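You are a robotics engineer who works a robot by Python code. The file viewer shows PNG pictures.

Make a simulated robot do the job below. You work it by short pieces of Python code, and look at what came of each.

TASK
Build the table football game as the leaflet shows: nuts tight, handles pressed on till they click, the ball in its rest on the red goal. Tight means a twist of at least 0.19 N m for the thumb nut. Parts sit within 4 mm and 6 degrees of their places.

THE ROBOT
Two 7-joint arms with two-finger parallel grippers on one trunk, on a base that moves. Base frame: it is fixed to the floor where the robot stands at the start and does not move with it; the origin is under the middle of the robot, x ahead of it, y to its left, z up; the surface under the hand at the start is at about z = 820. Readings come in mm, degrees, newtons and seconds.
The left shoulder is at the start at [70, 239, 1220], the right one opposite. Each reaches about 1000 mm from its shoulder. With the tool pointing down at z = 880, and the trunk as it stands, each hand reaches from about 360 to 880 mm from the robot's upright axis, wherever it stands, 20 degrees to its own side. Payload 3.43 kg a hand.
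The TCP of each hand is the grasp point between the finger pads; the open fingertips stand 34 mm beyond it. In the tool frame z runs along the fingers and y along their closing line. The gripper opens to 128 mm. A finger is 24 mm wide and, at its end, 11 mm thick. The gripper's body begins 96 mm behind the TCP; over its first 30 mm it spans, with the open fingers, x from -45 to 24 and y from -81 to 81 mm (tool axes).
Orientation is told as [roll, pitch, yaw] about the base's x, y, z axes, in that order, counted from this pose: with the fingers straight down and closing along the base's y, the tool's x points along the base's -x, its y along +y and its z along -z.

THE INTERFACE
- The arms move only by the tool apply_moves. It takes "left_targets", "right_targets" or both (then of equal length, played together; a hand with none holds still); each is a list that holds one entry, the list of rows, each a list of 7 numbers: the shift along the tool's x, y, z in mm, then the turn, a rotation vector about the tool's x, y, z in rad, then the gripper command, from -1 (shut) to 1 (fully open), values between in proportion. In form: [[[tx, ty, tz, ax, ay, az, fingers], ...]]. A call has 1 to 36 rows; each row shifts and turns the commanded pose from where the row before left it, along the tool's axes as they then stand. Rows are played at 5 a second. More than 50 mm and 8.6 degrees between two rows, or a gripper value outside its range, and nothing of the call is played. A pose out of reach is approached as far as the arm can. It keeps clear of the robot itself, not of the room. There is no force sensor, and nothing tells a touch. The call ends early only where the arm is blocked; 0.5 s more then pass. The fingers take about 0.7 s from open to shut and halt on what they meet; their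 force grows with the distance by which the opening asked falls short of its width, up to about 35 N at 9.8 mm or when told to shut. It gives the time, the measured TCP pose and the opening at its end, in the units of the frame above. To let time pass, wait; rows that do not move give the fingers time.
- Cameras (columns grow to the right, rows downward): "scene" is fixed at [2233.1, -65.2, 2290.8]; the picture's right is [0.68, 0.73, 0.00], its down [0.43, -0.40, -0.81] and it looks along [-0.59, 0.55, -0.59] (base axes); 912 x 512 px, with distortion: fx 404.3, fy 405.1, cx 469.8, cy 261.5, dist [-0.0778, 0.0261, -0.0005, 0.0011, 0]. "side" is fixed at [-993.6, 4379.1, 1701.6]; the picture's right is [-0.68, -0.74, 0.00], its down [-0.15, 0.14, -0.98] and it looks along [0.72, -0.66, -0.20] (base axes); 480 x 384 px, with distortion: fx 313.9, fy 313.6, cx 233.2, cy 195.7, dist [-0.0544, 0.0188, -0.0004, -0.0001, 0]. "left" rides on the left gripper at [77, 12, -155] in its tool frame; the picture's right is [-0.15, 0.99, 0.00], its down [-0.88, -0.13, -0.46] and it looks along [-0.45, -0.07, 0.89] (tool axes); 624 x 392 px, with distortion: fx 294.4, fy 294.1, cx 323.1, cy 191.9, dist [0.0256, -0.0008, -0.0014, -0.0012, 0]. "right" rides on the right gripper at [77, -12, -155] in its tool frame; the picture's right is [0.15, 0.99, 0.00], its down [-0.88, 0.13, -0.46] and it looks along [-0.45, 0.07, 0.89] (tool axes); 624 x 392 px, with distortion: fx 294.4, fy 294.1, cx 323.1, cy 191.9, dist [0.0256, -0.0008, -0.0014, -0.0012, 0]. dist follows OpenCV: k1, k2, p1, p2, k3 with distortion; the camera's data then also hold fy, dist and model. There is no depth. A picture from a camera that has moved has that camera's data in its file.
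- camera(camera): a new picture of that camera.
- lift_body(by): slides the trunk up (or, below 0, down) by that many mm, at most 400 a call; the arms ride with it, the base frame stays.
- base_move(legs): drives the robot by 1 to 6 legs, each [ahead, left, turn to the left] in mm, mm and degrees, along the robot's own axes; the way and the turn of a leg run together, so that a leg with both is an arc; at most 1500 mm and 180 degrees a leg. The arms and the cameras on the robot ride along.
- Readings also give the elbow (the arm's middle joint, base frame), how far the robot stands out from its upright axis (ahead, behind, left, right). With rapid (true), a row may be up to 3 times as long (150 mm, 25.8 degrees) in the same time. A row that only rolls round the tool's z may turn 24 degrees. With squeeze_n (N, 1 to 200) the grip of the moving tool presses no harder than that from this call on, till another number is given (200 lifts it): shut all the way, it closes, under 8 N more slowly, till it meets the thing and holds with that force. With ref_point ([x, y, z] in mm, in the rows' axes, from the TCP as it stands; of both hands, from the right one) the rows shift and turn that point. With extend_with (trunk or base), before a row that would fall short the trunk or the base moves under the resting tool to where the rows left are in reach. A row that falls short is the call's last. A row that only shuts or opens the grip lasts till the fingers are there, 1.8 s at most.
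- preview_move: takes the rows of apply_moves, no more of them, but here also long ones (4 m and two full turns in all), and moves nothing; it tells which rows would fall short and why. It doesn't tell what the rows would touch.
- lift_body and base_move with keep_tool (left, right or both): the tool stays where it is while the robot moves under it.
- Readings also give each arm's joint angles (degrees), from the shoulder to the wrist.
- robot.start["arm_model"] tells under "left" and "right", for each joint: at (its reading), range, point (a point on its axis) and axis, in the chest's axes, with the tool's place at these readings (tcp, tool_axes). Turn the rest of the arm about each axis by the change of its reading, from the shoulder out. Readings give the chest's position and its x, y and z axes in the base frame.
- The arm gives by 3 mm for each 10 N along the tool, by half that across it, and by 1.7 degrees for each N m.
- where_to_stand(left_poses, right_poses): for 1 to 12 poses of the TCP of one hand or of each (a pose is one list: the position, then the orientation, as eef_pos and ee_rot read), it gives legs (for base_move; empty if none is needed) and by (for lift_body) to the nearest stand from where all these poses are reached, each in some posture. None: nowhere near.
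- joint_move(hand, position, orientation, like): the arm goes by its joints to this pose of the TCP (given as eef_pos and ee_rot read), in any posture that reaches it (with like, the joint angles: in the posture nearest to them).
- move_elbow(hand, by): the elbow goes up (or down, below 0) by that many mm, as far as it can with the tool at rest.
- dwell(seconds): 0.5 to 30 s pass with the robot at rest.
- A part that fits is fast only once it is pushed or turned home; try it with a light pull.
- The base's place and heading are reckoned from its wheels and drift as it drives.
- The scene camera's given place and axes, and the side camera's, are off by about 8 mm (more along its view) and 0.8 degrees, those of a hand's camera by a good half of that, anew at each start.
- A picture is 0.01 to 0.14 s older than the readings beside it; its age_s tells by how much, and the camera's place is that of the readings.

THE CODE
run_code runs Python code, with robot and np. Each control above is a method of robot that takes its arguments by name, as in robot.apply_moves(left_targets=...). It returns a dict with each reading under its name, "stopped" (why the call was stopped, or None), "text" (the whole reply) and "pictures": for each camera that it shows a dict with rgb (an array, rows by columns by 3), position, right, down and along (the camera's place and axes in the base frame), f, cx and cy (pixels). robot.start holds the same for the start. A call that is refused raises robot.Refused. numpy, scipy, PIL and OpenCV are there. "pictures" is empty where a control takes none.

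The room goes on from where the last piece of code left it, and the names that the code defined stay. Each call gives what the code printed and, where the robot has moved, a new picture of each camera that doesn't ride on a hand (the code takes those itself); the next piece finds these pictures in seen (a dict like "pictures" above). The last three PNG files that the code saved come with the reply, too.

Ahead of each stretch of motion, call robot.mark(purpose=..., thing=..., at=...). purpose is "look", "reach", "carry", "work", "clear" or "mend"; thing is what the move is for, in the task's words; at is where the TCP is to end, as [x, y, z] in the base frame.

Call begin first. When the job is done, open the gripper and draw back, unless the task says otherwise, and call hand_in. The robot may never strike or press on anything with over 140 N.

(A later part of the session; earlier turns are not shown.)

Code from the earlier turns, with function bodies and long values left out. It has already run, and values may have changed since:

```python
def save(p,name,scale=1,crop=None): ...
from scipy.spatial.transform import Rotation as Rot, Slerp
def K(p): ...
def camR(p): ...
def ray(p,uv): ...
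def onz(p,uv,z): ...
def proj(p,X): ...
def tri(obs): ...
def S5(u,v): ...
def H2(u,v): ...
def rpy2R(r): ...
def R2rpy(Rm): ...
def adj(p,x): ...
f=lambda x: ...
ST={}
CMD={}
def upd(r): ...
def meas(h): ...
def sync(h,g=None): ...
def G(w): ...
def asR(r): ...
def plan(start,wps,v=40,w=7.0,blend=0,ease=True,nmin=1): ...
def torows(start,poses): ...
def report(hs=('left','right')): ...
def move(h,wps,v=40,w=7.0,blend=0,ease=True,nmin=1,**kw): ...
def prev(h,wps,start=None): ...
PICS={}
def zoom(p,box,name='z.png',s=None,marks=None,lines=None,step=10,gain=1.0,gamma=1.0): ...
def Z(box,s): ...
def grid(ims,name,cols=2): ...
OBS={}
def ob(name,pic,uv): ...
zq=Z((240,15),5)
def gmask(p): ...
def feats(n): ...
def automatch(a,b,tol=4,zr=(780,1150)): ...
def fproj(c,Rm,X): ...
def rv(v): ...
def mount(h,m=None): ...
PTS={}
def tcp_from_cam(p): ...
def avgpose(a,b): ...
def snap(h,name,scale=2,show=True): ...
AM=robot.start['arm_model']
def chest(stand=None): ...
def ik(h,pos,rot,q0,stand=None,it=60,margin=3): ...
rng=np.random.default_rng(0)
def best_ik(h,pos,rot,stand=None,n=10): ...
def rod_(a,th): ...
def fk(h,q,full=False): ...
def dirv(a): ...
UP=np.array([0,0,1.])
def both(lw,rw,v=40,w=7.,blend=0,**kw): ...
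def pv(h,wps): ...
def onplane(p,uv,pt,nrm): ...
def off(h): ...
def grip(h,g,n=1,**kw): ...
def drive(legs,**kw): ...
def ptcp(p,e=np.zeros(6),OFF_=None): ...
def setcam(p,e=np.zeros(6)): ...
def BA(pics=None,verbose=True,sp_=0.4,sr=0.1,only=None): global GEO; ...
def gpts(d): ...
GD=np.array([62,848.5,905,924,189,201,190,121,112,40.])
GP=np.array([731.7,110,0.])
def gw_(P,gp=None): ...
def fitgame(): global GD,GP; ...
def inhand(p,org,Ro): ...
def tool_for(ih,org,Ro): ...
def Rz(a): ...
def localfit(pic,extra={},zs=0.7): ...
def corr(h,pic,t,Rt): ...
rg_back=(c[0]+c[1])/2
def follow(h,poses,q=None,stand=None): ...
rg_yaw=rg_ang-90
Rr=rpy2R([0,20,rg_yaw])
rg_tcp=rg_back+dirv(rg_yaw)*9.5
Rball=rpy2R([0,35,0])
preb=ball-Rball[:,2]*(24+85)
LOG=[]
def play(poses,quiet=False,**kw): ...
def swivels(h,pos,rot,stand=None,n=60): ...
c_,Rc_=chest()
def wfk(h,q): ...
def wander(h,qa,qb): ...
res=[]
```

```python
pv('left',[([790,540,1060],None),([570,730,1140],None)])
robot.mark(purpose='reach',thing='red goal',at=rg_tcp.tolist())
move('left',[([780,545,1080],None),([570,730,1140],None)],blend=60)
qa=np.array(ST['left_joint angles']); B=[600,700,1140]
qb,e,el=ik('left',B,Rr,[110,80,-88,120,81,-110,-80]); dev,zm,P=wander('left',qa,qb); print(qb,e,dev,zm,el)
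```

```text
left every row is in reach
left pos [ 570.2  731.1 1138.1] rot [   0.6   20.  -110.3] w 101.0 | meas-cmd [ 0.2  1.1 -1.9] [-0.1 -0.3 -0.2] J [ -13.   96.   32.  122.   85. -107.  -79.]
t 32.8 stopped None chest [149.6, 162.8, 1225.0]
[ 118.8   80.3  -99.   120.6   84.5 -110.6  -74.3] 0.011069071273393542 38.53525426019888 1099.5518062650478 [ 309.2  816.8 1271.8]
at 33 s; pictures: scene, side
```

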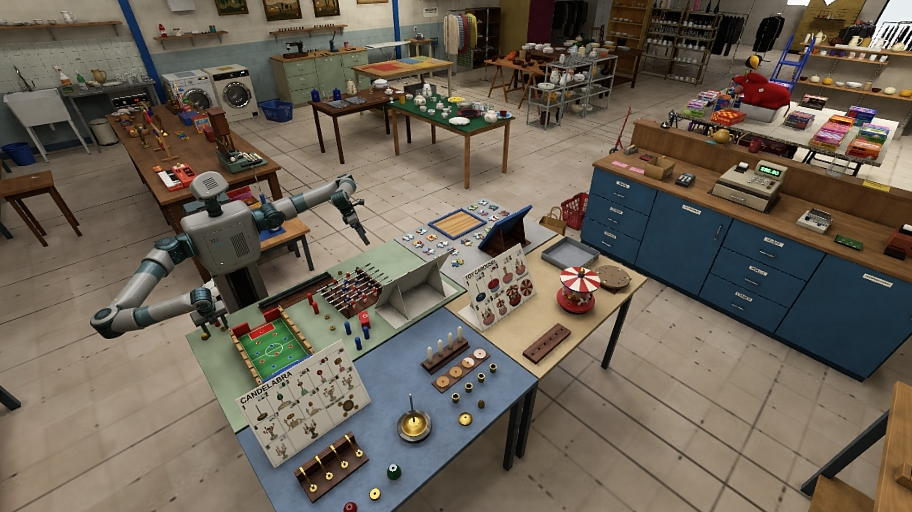

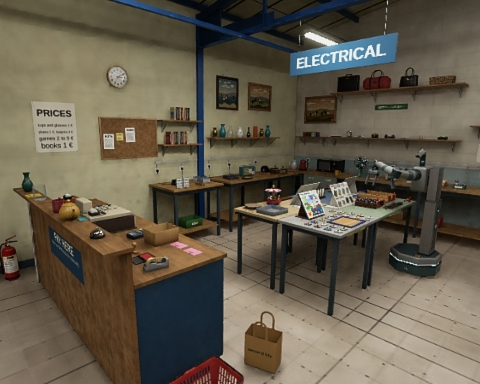

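```python
r=upd(robot.joint_move(hand='left',position=B,orientation=[0,20,float(rg_yaw)],like=[float(v) for v in qb]))
CMD['left']=[np.array(B,float),Rr,CMD['left'][2]]; report(['left']); print(ST['left_elbow'])
pv('left',[([790,520,1060],None),(rg_tcp-Rr[:,2]*70,Rr),(rg_tcp,Rr)])
```

```text
left pos [ 599.6  701.1 1140.8] rot [   0.    19.7 -110.1] w 101.0 | meas-cmd [-0.4  1.1  0.8] [-0.3  0.1 -0. ] J [ 114.   81.  -93.  121.   85. -112.  -74.]
t 40.0 stopped None chest [149.8, 162.7, 1224.7]
[310.6, 819.5, 1264.2]
left every row is in reach
at 40 s; pictures: scene, side
```

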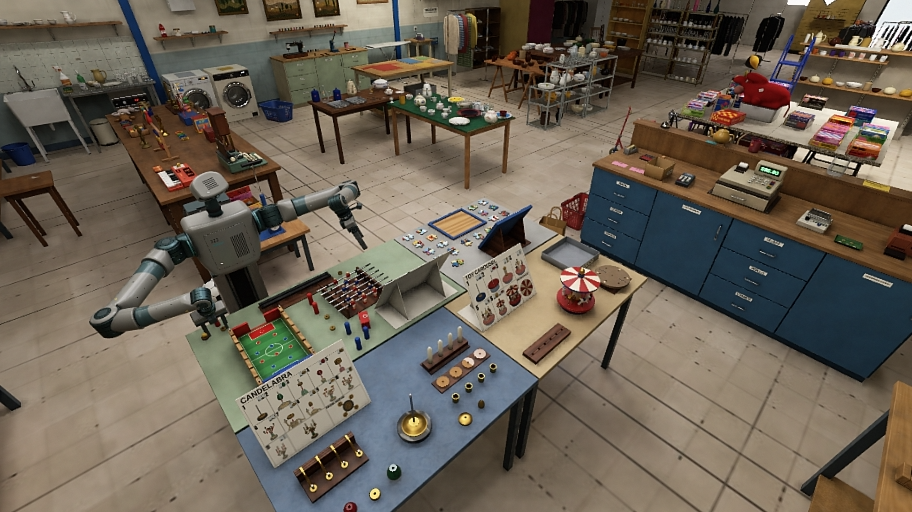

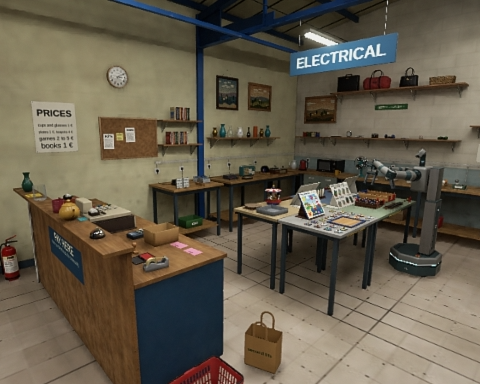

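```python
P=PICS['L5']; c=[onz(P,H2(*uv),869.7) for uv in[(560,302),(738,277),(562,400),(764,372)]]; print(np.array(c),(c[0]+c[1])/2,rg_back)
both([([790,520,1050],None),(rg_tcp-Rr[:,2]*60,Rr,G(98))],[(preb,Rball,G(56))],blend=80)
p=snap('left','L6'); p=snap('right','R11')
```

```text
[[814.7 561.1 869.7]
 [888.6 533.4 869.7]
 [793.8 522.5 869.7]
 [879.7 491.  869.7]] [851.7 547.3 869.7] [851.9 548.9 869.7]
left pos [841.7 520.5 926.3] rot [   0.1   20.  -110.1] w 99.0 | meas-cmd [ 0.1 -0.2  0.2] [-0.  -0.1 -0. ] J [  90.   42. -102.   88.   73.  -87.  -61.]
right pos [ 465.1 -112.8  933.7] rot [-0.1 35.3 -0.3] w 57.0 | meas-cmd [0.8 1.2 2.4] [-0.1  0.3 -0.2] J [ 73.  58. -86. 130. 110. -98.  74.]
t 43.7 stopped None chest [150.5, 160.9, 1222.1]
at 44 s; pictures: scene, side, L6.png, R11.png
```

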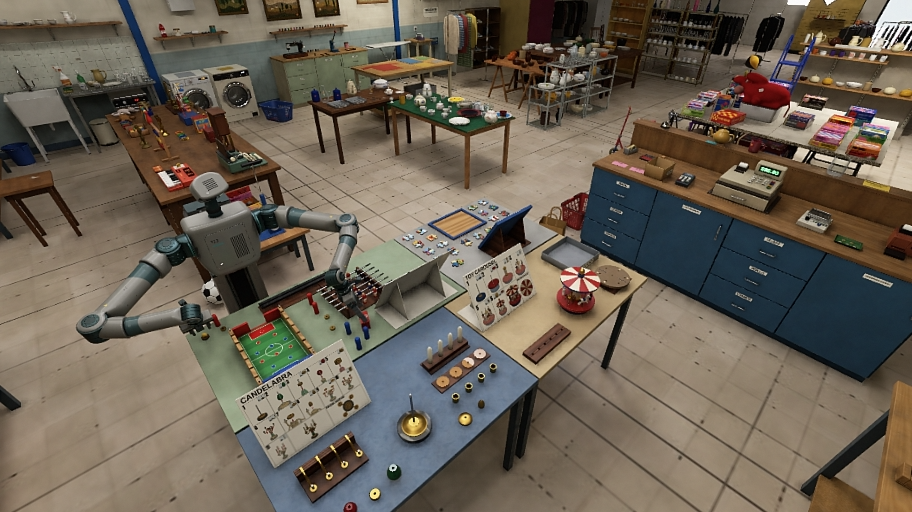

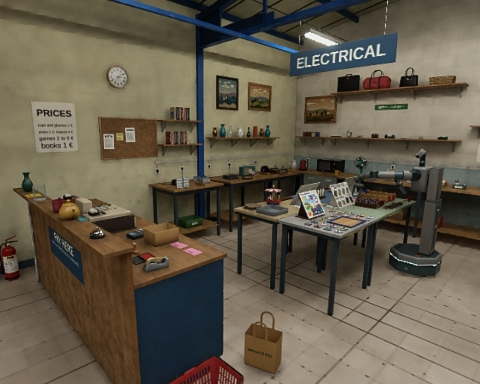

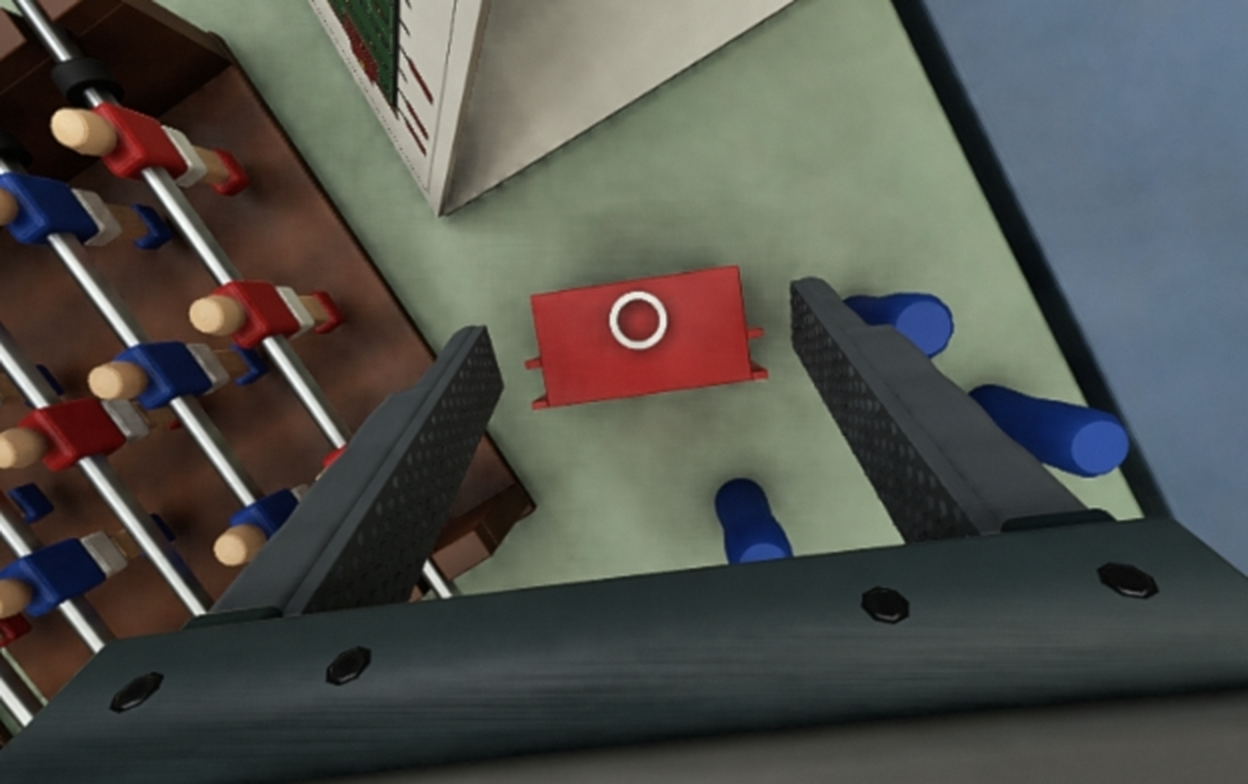

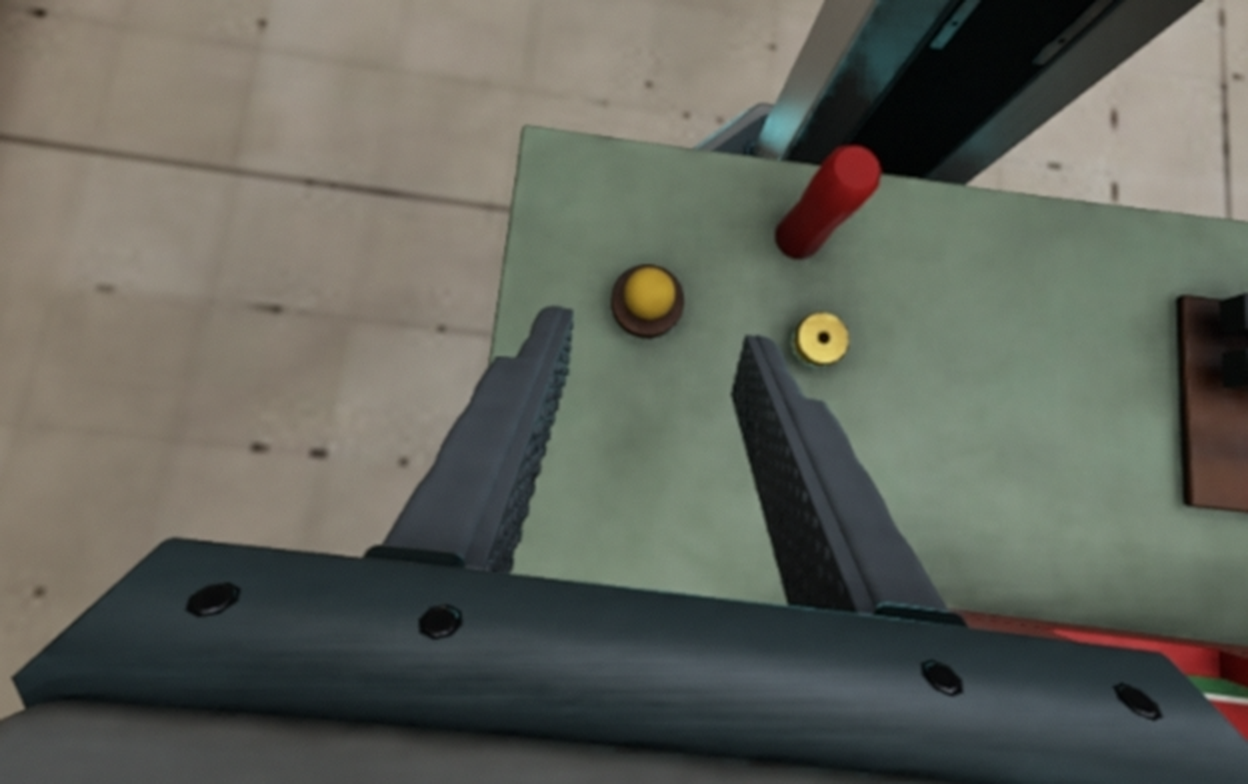

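```python
P=PICS['L6']; c=[onz(P,H2(*uv),869.7) for uv in[(531,297),(738,266),(533,410),(768,378)]]; print(np.array(c),(c[0]+c[1])/2)
d=(c[1]-c[0])+(c[3]-c[2]); rg_yaw=np.degrees(np.arctan2(d[1],d[0]))-90; print(rg_yaw)
Rr=rpy2R([0,20,rg_yaw]); rg_tcp=(c[0]+c[1])/2+dirv(rg_yaw)*9.5
move('left',[(rg_tcp,Rr)],v=25)
grip('left',-1)
p=snap('left','L7',show=False); zoom('L7',(210,110,430,260),'a.png',s=6,gamma=0.7)
grid([zoom('R11',(295,120,355,180),None,s=10,gamma=.7),zoom('R0',(238,38,298,98),None,s=10,gamma=.7),zoom('R11',(380,65,450,190),None,s=6,gamma=.7)],'b.png',3)
```

```text
[[815.3 561.7 869.7]
 [888.8 534.9 869.7]
 [794.5 523.8 869.7]
 [879.8 492.5 869.7]] [852.1 548.3 869.7]
-110.05442634688686
left pos [848.7 539.2 870. ] rot [   0.    19.8 -110.1] w 99.0 | meas-cmd [-0.1 -0.2  0.3] [-0.2  0.1 -0. ] J [  86.   41. -103.   84.   70.  -82.  -63.]
t 44.8 stopped None chest [150.6, 160.9, 1222.2]
left pos [848.6 539.  869.9] rot [   0.    19.9 -110.2] w 78.4 | meas-cmd [-0.2 -0.4  0.2] [-0.1  0.  -0.1] J [  86.   41. -104.   83.   70.  -82.  -63.]
t 45.9 stopped None chest [150.5, 161.2, 1224.6]
a.png box (210, 110, 430, 260) scale 6
None box (295, 120, 355, 180) scale 10
None box (238, 38, 298, 98) scale 10
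None box (380, 65, 450, 190) scale 6
at 46 s; pictures: scene, side, a.png, b.png
```

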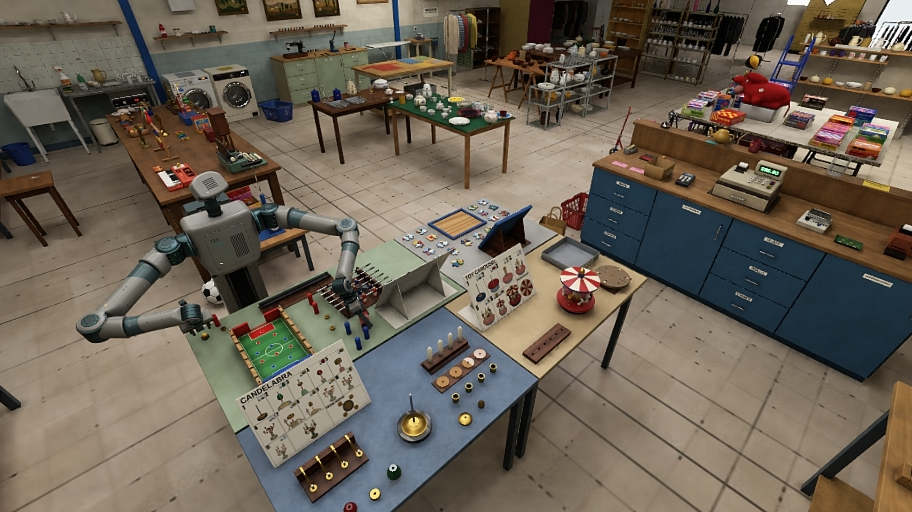

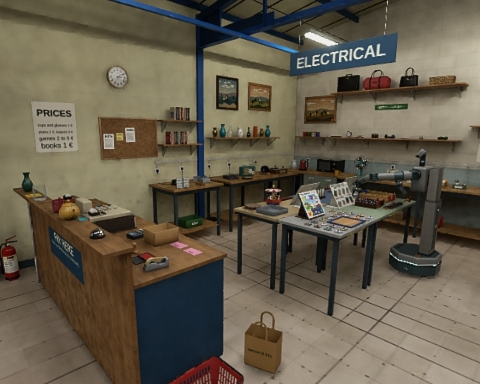

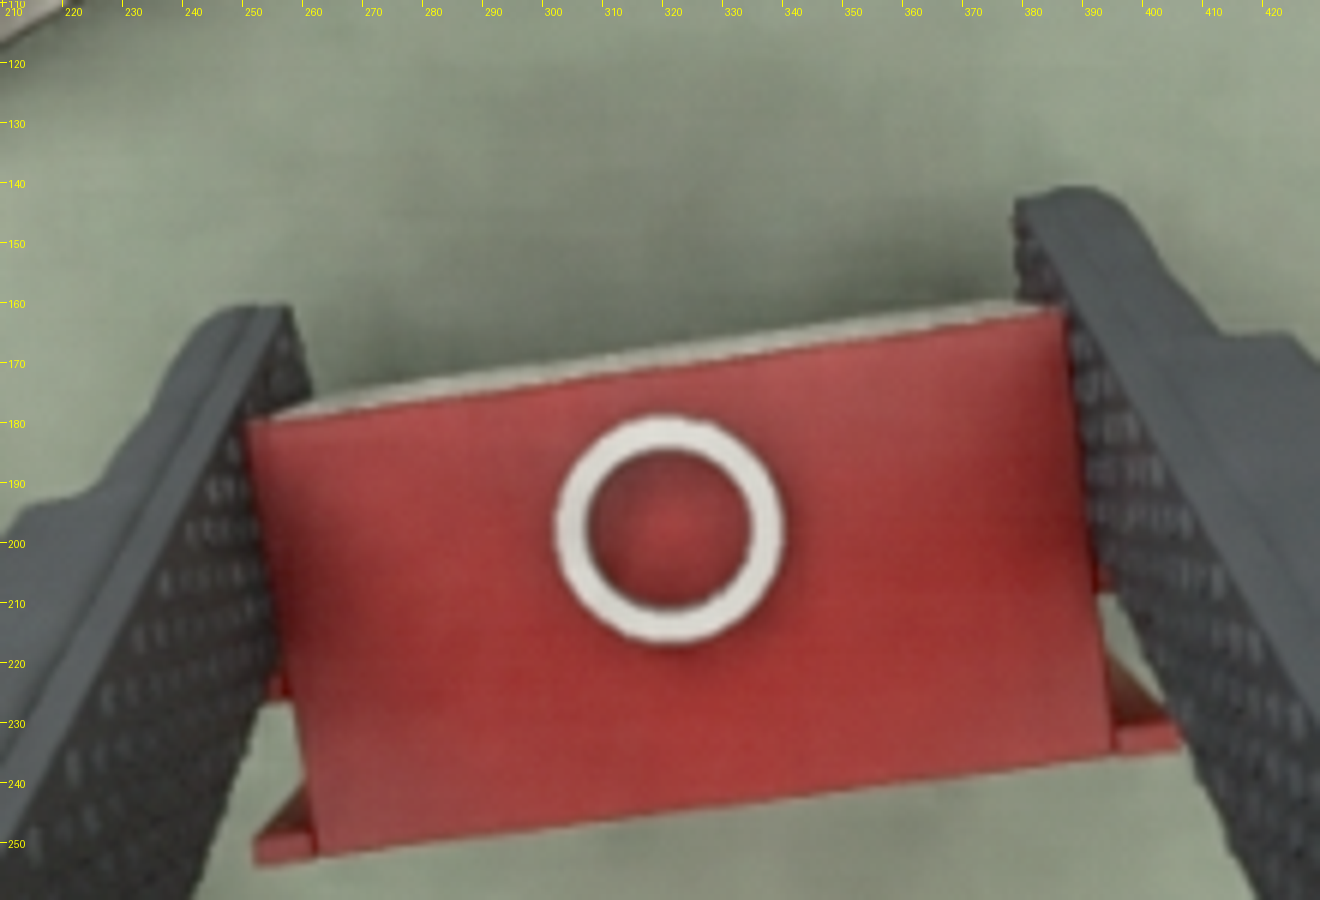

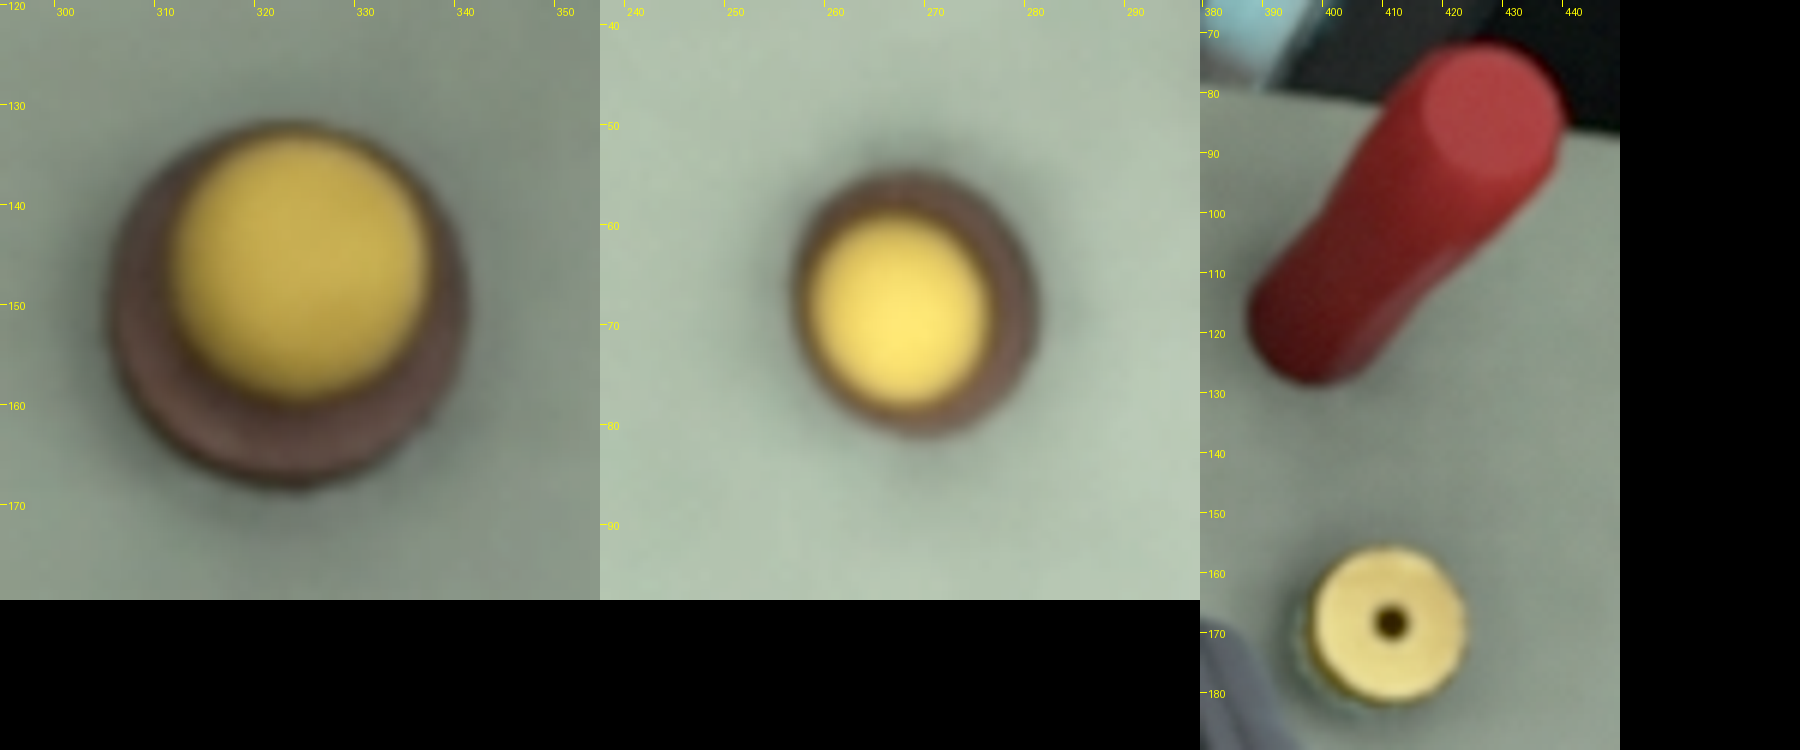

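```python
P=PICS['L7']; A_=Z((210,110),6)
c=np.array([onz(P,A_(*uv),869.8) for uv in[(246,424),(1065,309),(254,868),(1183,749),(319,857),(1115,752)]]); print(c)
d=(c[1]-c[0])+(c[3]-c[2]); ya=np.degrees(np.arctan2(d[1],d[0])); print(ya,np.linalg.norm(c[1]-c[0]),np.linalg.norm(c[3]-c[2]),np.linalg.norm((c[0]+c[1]-c[2]-c[3])/2))
Rg=Rz(ya+90); og=(c[2]+c[3]+c[4]+c[5])/4+Rg[:,0]*9.35
IH=inhand(P,og,Rg); ring=Rg.T@(onz(P,A_(669,529),873.8)-og); print('IH',IH[0],'ring',ring,'ring dia',np.linalg.norm(onz(P,A_(555,529),873.8)-onz(P,A_(784,529),873.8)),np.linalg.norm(onz(P,A_(587,529),873.8)-onz(P,A_(751,529),873.8)))
X,e=tri([(PICS['R11'],Z((295,120),10)(300,267)),(PICS['R0'],Z((238,38),10)(899-600,311))]); ball=X
print('ball',X,e,'dia',26.5/294.3*np.linalg.norm(X-PICS['R11']['position']))
X,e=tri([(PICS['R11'],Z((295,120),10)(288,303)),(PICS['R0'],Z((238,38),10)(915-600,303))]); print('cup',X,e,36.5/294.3*np.linalg.norm(X-PICS['R11']['position']))
ob('nut1','R11',Z((380,65),6)(1391-1200,622)); ob('nut1','R0',zq(433,352)); ob('nut1','R10',H2(734,29)); ob('rh1','R11',Z((380,65),6)(1491-1200,110)); ob('rh1','R0',zq(420,128))
for n in('nut1','rh1'): PTS[n],e=tri([(PICS[k],uv) for k,uv in OBS[n].items()]); print(n,PTS[n],e)
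t,Rt=tool_for(IH,gw_((-196.1,0,904.4+52+7)),Rz(GP[2]+180)); print(t,R2rpy(Rt))
p0=CMD['left'][0].copy(); wps=[(p0+[-5,-12,125],None),([640,260,1020],[0,20,-45]),(t+[10,10,45],Rt),(t,Rt,None,20)]
pv('left',wps)
```

```text
[[816.2 561.1 869.8]
 [889.6 534.1 869.8]
 [794.7 522.5 869.8]
 [880.6 491.2 869.8]
 [801.  520.5 869.8]
 [874.8 494.  869.8]]
-20.09307833242468 78.17144554304718 91.40147411907144 43.4798774230185
IH [-22.   -0.1  -7.5] ring [19.  -0.1  4. ] ring dia 21.392805725711327 15.321695871126481
ball [ 402.5 -114.4  836.1] [np.float64(0.42284119888222327), np.float64(0.42284119888224814)] dia 25.30611868972084
cup [ 402.2 -114.3  823.2] [np.float64(0.31771201812229843), np.float64(0.3177120181224093)] 36.39464577543128
nut1 [411.6 -28.5 833.3] [np.float64(0.6294853285885953), np.float64(0.29551630905299686), np.float64(0.5657499203756691)]
rh1 [355.7 -40.8 889.5] [np.float64(0.16027311832215646), np.float64(0.16027311832216537)]
[512.9 111.  963.9] [ 0.  19.9 -0.2]
left every row is in reach
at 46 s; pictures: scene, side
```

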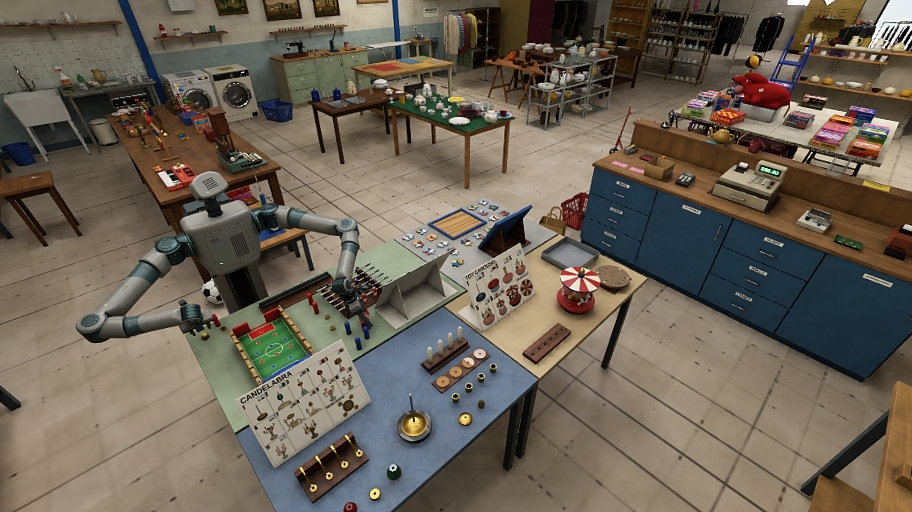

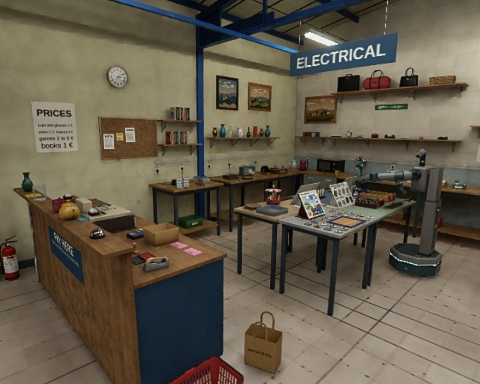

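```python
robot.mark(purpose='carry',thing='red goal',at=(t-UP*63).tolist())
move('left',wps,blend=60)
p=snap('left','L8',show=False); M=gpts(GD)
zoom('L8',(90,110,560,320),'a.png',s=3,gamma=0.6,marks=[gw_(M[k]) for k in M],step=20)
```

```text
left pos [510.6 110.1 963.5] rot [-0.1 19.9 -0.3] w 78.4 | meas-cmd [-2.3 -0.9 -0.4] [-0.1  0.  -0. ] J [  96.    9. -103.  115.  111.  -73.  100.]
t 51.5 stopped None chest [149.4, 160.0, 1223.9]
a.png box (90, 110, 560, 320) scale 3
at 51 s; pictures: scene, side, a.png
```

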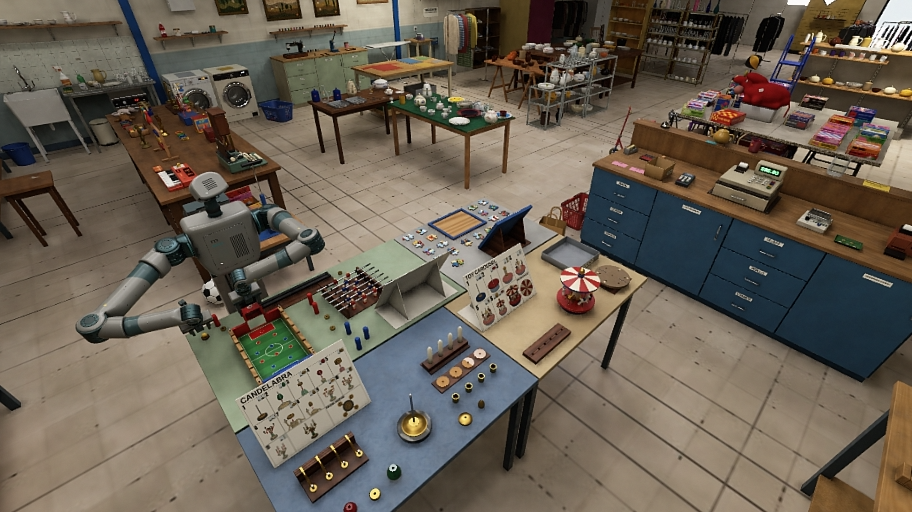

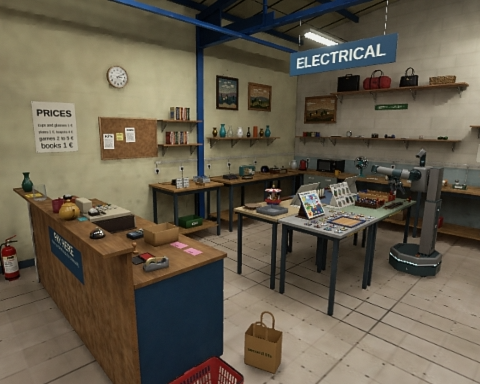

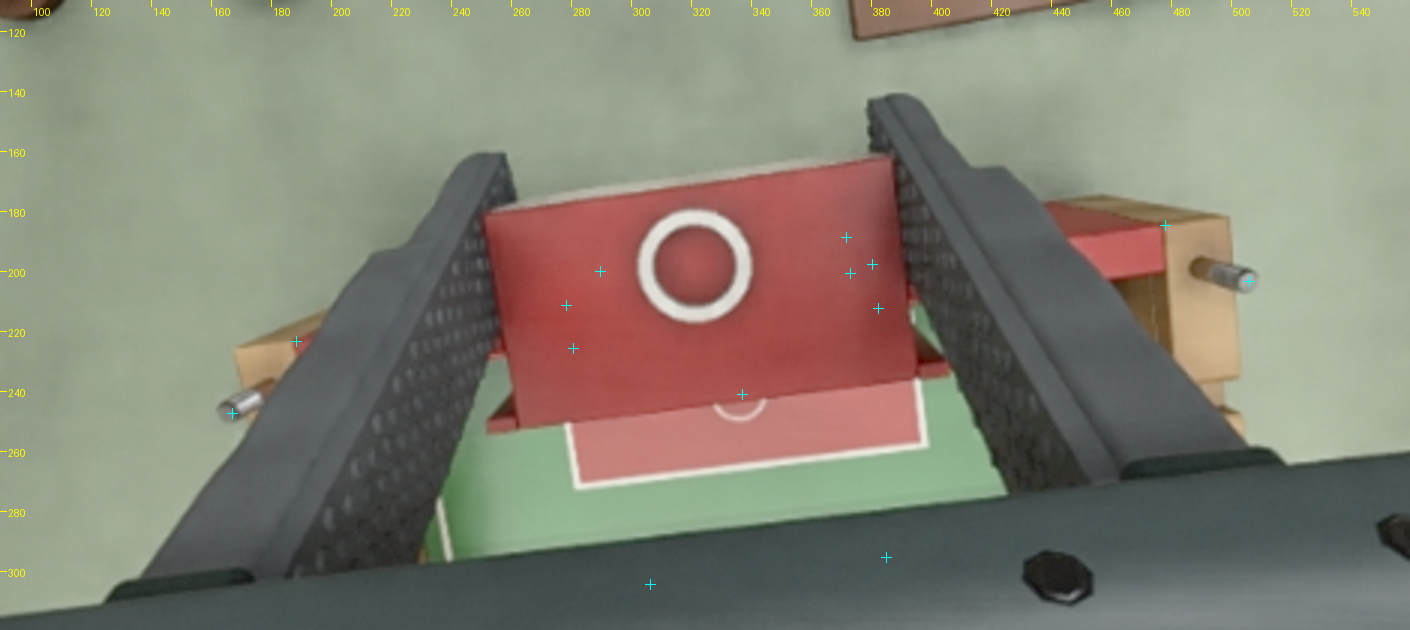

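```python
grid([zoom('L8',(150,200,210,260),None,s=12,gamma=.7),zoom('L8',(455,165,515,225),None,s=12,gamma=.7)],'a.png',2)
zoom('L8',(240,160,420,290),'b.png',s=7,gamma=.7)
```

```text
None box (150, 200, 210, 260) scale 12
None box (455, 165, 515, 225) scale 12
b.png box (240, 160, 420, 290) scale 7
at 51 s; pictures: a.png, b.png
```

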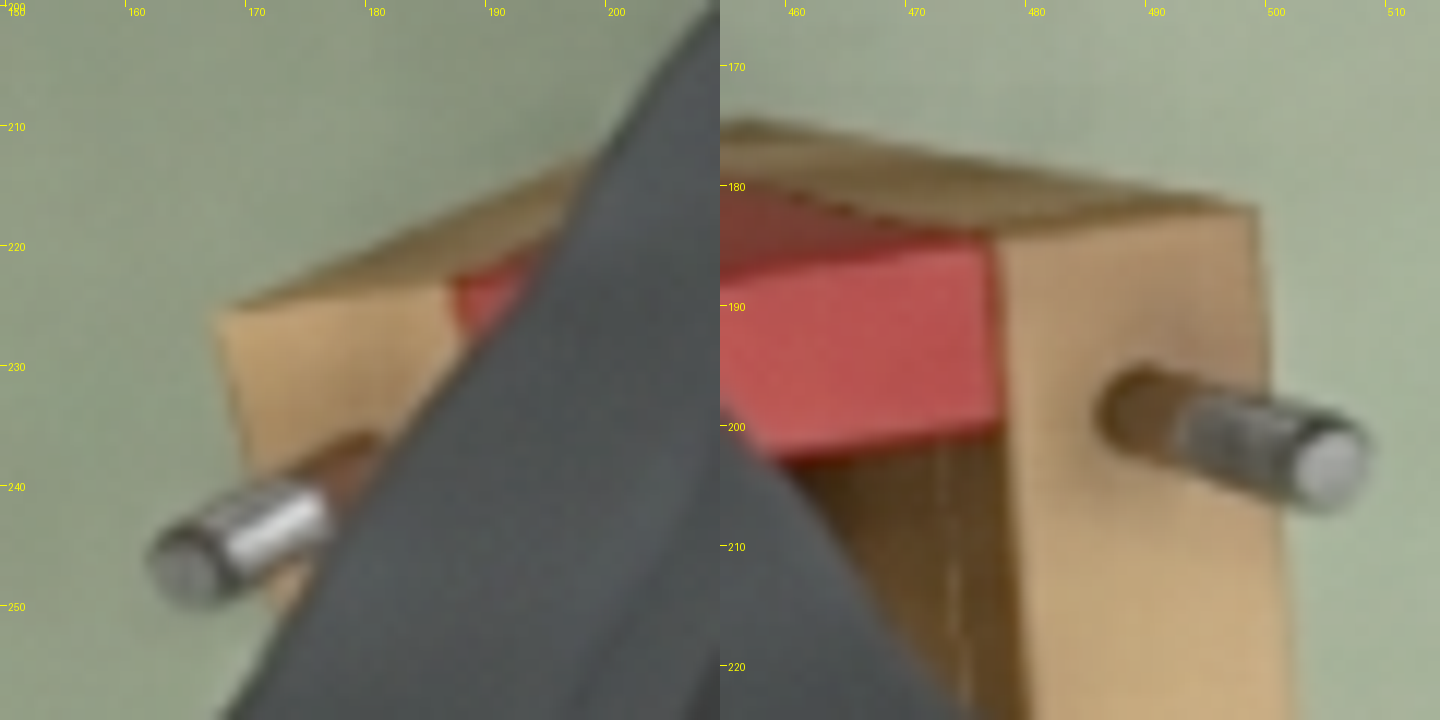

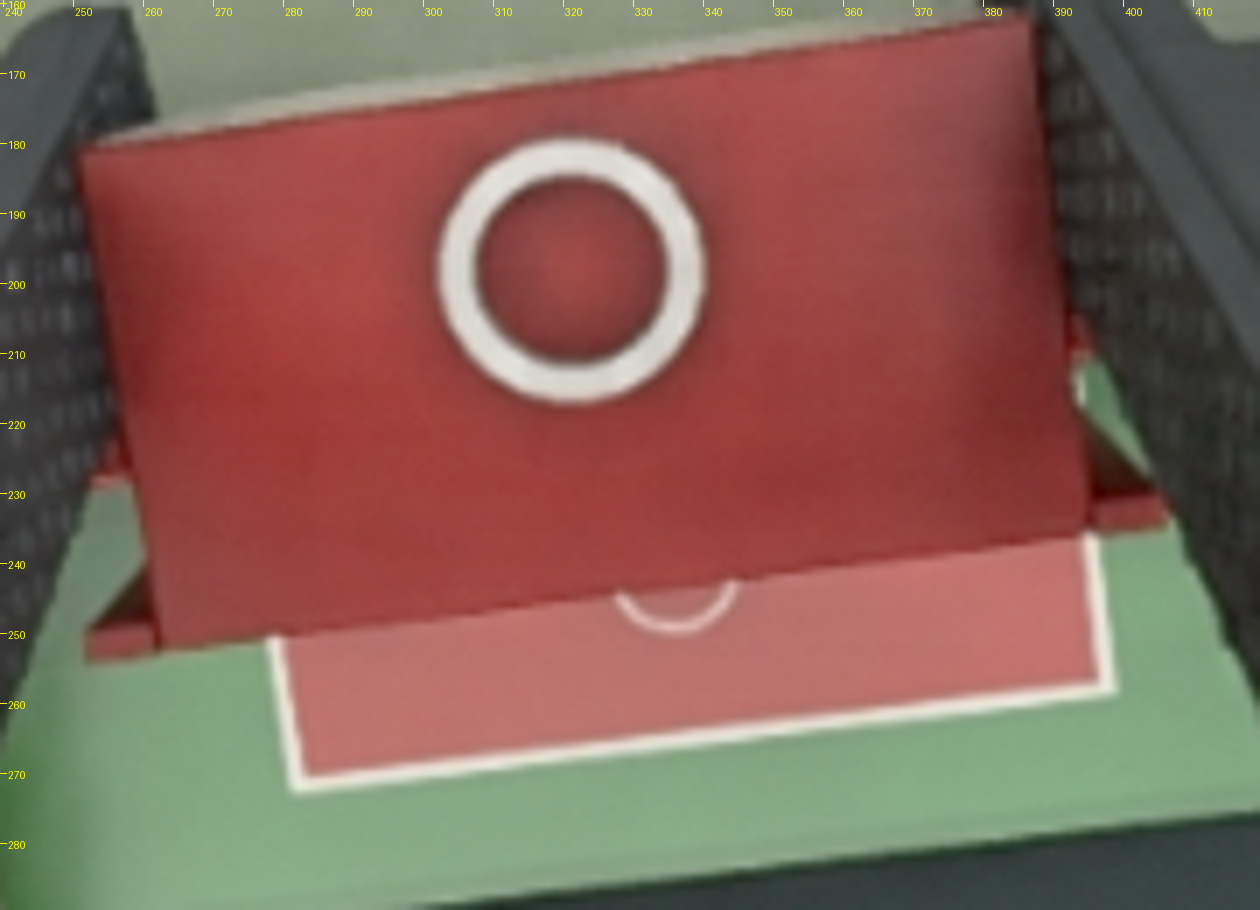

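```python
A_=Z((150,200),12); B_=Z((455,165),12)
ob('stud_nr_top','L8',A_(185,568)); ob('wall_nr_top','L8',A_(447,281)); ob('stud_nl_top','L8',B_(1330-720,467)); ob('wall_nl_top','L8',B_(997-720,238))
W,yw=localfit('L8',[((-GD[4],GD[8],GD[2]),B_(1005-720,428))])
t,Rt=tool_for(IH,W((-196.1,0,904.4+52+4)),Rz(yw+180)); print(t-PICS['L8']['T'][0],np.degrees(Rot.from_matrix(Rt@PICS['L8']['T'][1].T).as_rotvec()))
tc,Rc2=corr('left','L8',t+[-0.2,0,0],Rt)
move('left',[(tc-UP*0,Rc2,None,2.5),(tc-UP*14,Rc2,None,4)])
p=snap('left','L9',show=False); zoom('L9',(90,110,560,320),'a.png',s=3,gamma=0.6,step=20)
```

```text
L8 game offset [-0.53, -0.89, 0.74, -0.11] res px [ 0.  -0.   0.  -0.  -0.3  0.3  0.1  0.1  0.2 -0.3]
[ 1.7  0.  -2. ] [ 0.1 -0.1 -0.1]
left pos [513.5 111.3 947.5] rot [ 0.  20.2 -0.2] w 78.4 | meas-cmd [-0.9  0.2 -0.4] [-0.1  0.4  0.2] J [  95.    9. -104.  114.  109.  -72.   99.]
t 53.0 stopped None chest [149.4, 160.0, 1223.9]
a.png box (90, 110, 560, 320) scale 3
at 53 s; pictures: scene, side, a.png
```

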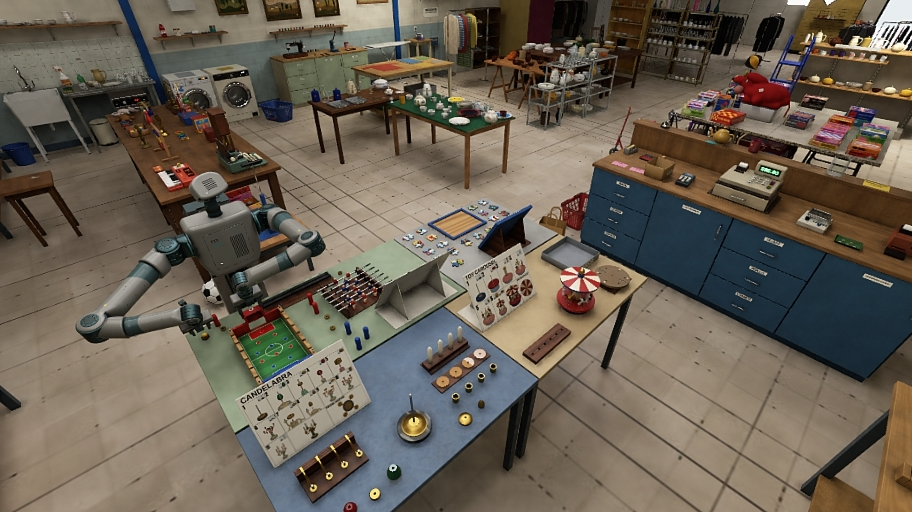

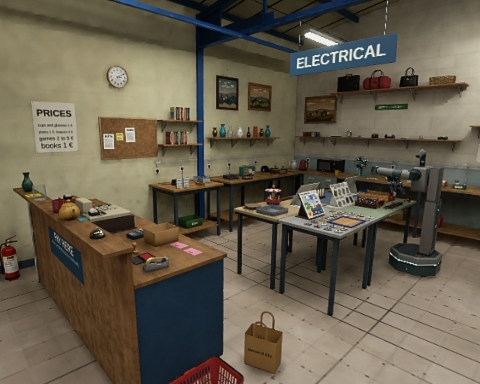

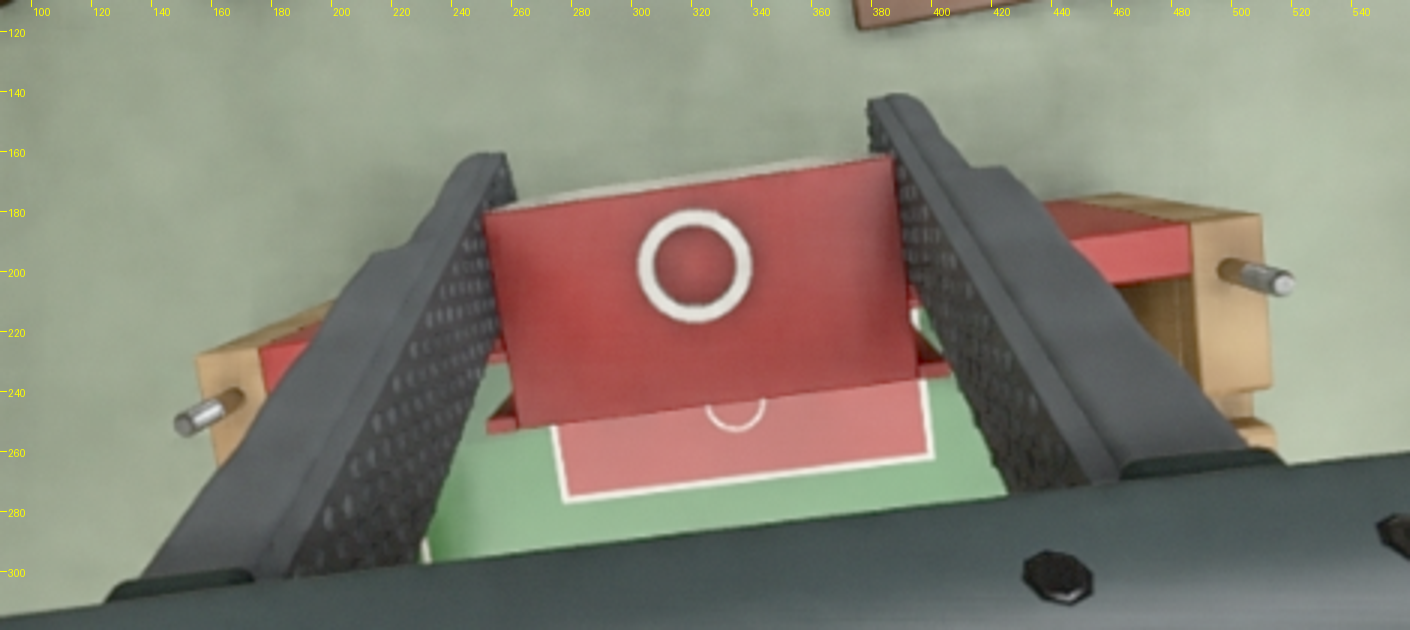

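```python
t=CMD['left'][0].copy(); t[2]=897; t[:2]+=[-0.3,-0.5]
move('left',[(t,None)],v=9)
p=snap('left','L10',show=False); zoom('L10',(40,110,610,320),'a.png',s=2,gamma=0.6,step=20)
```

```text
left pos [514.2 110.1 898. ] rot [ 0.1 20.1 -0.2] w 78.4 | meas-cmd [ 0.1 -0.5  1. ] [-0.   0.3  0.1] J [  91.    8. -108.  113.  104.  -69.   98.]
t 55.0 stopped None chest [149.3, 160.0, 1224.0]
a.png box (40, 110, 610, 320) scale 2
at 55 s; pictures: scene, side, a.png
```

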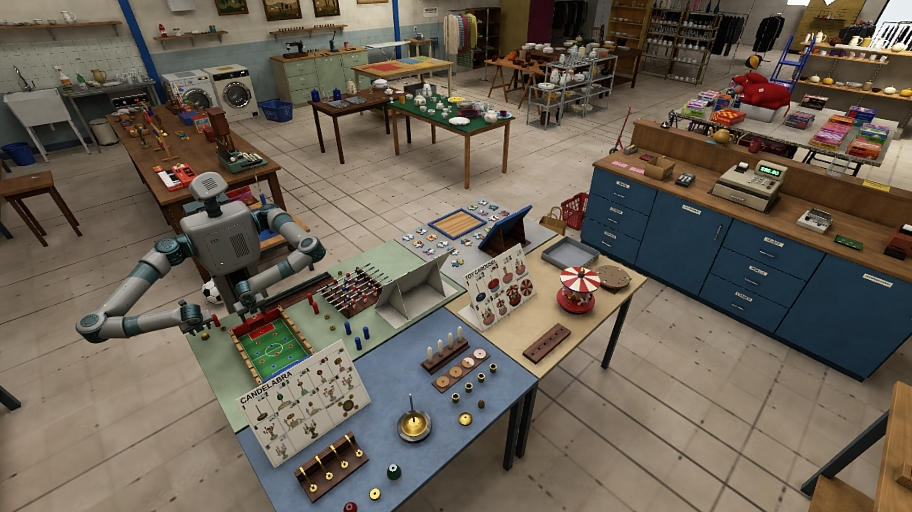

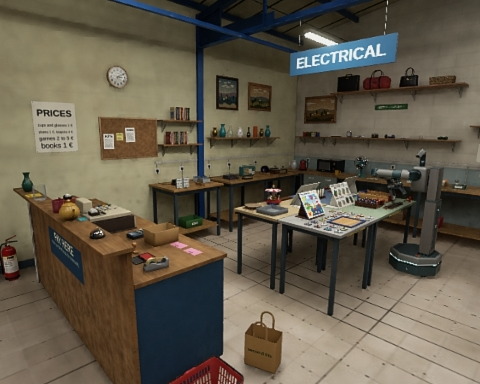

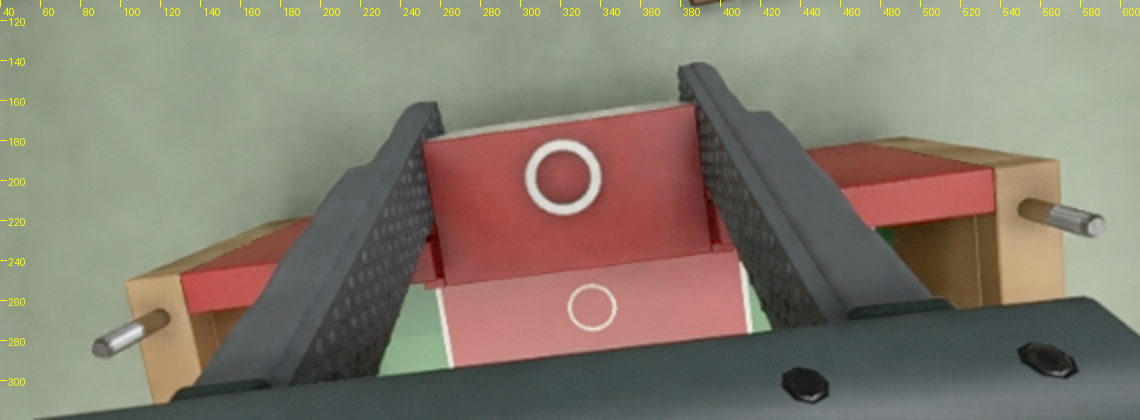

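```python
rack_dir=dirv(93.6)
RODC={'R2':np.array([515.9,588.6,883]),'B1':np.array([558.2,591.3,883]),'B2':np.array([600.4,594,883]),'R1':np.array([642,596.7,883]),'B3':np.array([683.8,599.3,883]),'R3':np.array([725.9,602.2,883])}
GS={'R2':14,'B2':14,'R1':25,'B1':25,'R3':26,'B3':26}; SLOT={'R1':-2.5,'R2':-1.5,'B3':-.5,'R3':.5,'B2':1.5,'B1':2.5}
def rodgrip(n): return RODC[n]+rack_dir*GS[n]+UP*24
t=CMD['left'][0].copy(); Rt=CMD['left'][1]
robot.mark(purpose='clear',thing='red goal',at=(t-Rt[:,2]*90).tolist())
move('left',[(t,None,G(100),1.0),(t-Rt[:,2]*90,None,None)],v=40)
p=snap('left','L11',show=False); zoom('L11',(130,110,530,300),'a.png',s=3,gamma=0.6,step=20)
lw=[([620,300,1030],[0,8,35],G(60)),(rodgrip('R3')+UP*75,[0,0,93.6],G(26))]
pv('left',lw)
bt=ball-Rball@np.array([-5,0,27.]); o=PICS['R11']['T'][0]-CMD['right'][0]; print(bt,o)
robot.mark(purpose='reach',thing='ball',at=bt.tolist())
both(lw,[(bt-Rball[:,2]*22-o*0.6,Rball,G(46))],blend=80)
p=snap('left','L12'); p=snap('right','R12',show=False); zoom('R12',(250,110,410,230),'b.png',gamma=.6)
```

```text
left pos [545.6 110.9 982.2] rot [ 0.1 20.  -0.1] w 99.7 | meas-cmd [1.  0.7 0.5] [-0.   0.2  0.2] J [  97.   10. -101.  110.  114.  -76.   94.]
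t 57.0 stopped None chest [149.4, 160.1, 1224.0]
a.png box (130, 110, 530, 300) scale 3
left every row is in reach
[ 413.9 -114.4  861.1] [0.6 0.7 1.7]
left pos [723.5 626.7 981.8] rot [-0.3  0.1 93.3] w 25.9 | meas-cmd [-0.8 -1.4 -0.2] [-0.1 -0.3 -0.3] J [ 108.   64. -116.   99.   96.  -79.  125.]
right pos [ 426.3 -114.7  879. ] rot [-0.2 35.3 -0.1] w 46.4 | meas-cmd [0.1 0.1 0.9] [-0.2  0.3  0. ] J [ 67.  59. -91. 133. 101. -93.  74.]
t 61.7 stopped None chest [149.9, 161.8, 1224.0]
b.png box (250, 110, 410, 230) scale 8
at 62 s; pictures: scene, side, a.png, L12.png, b.png
```

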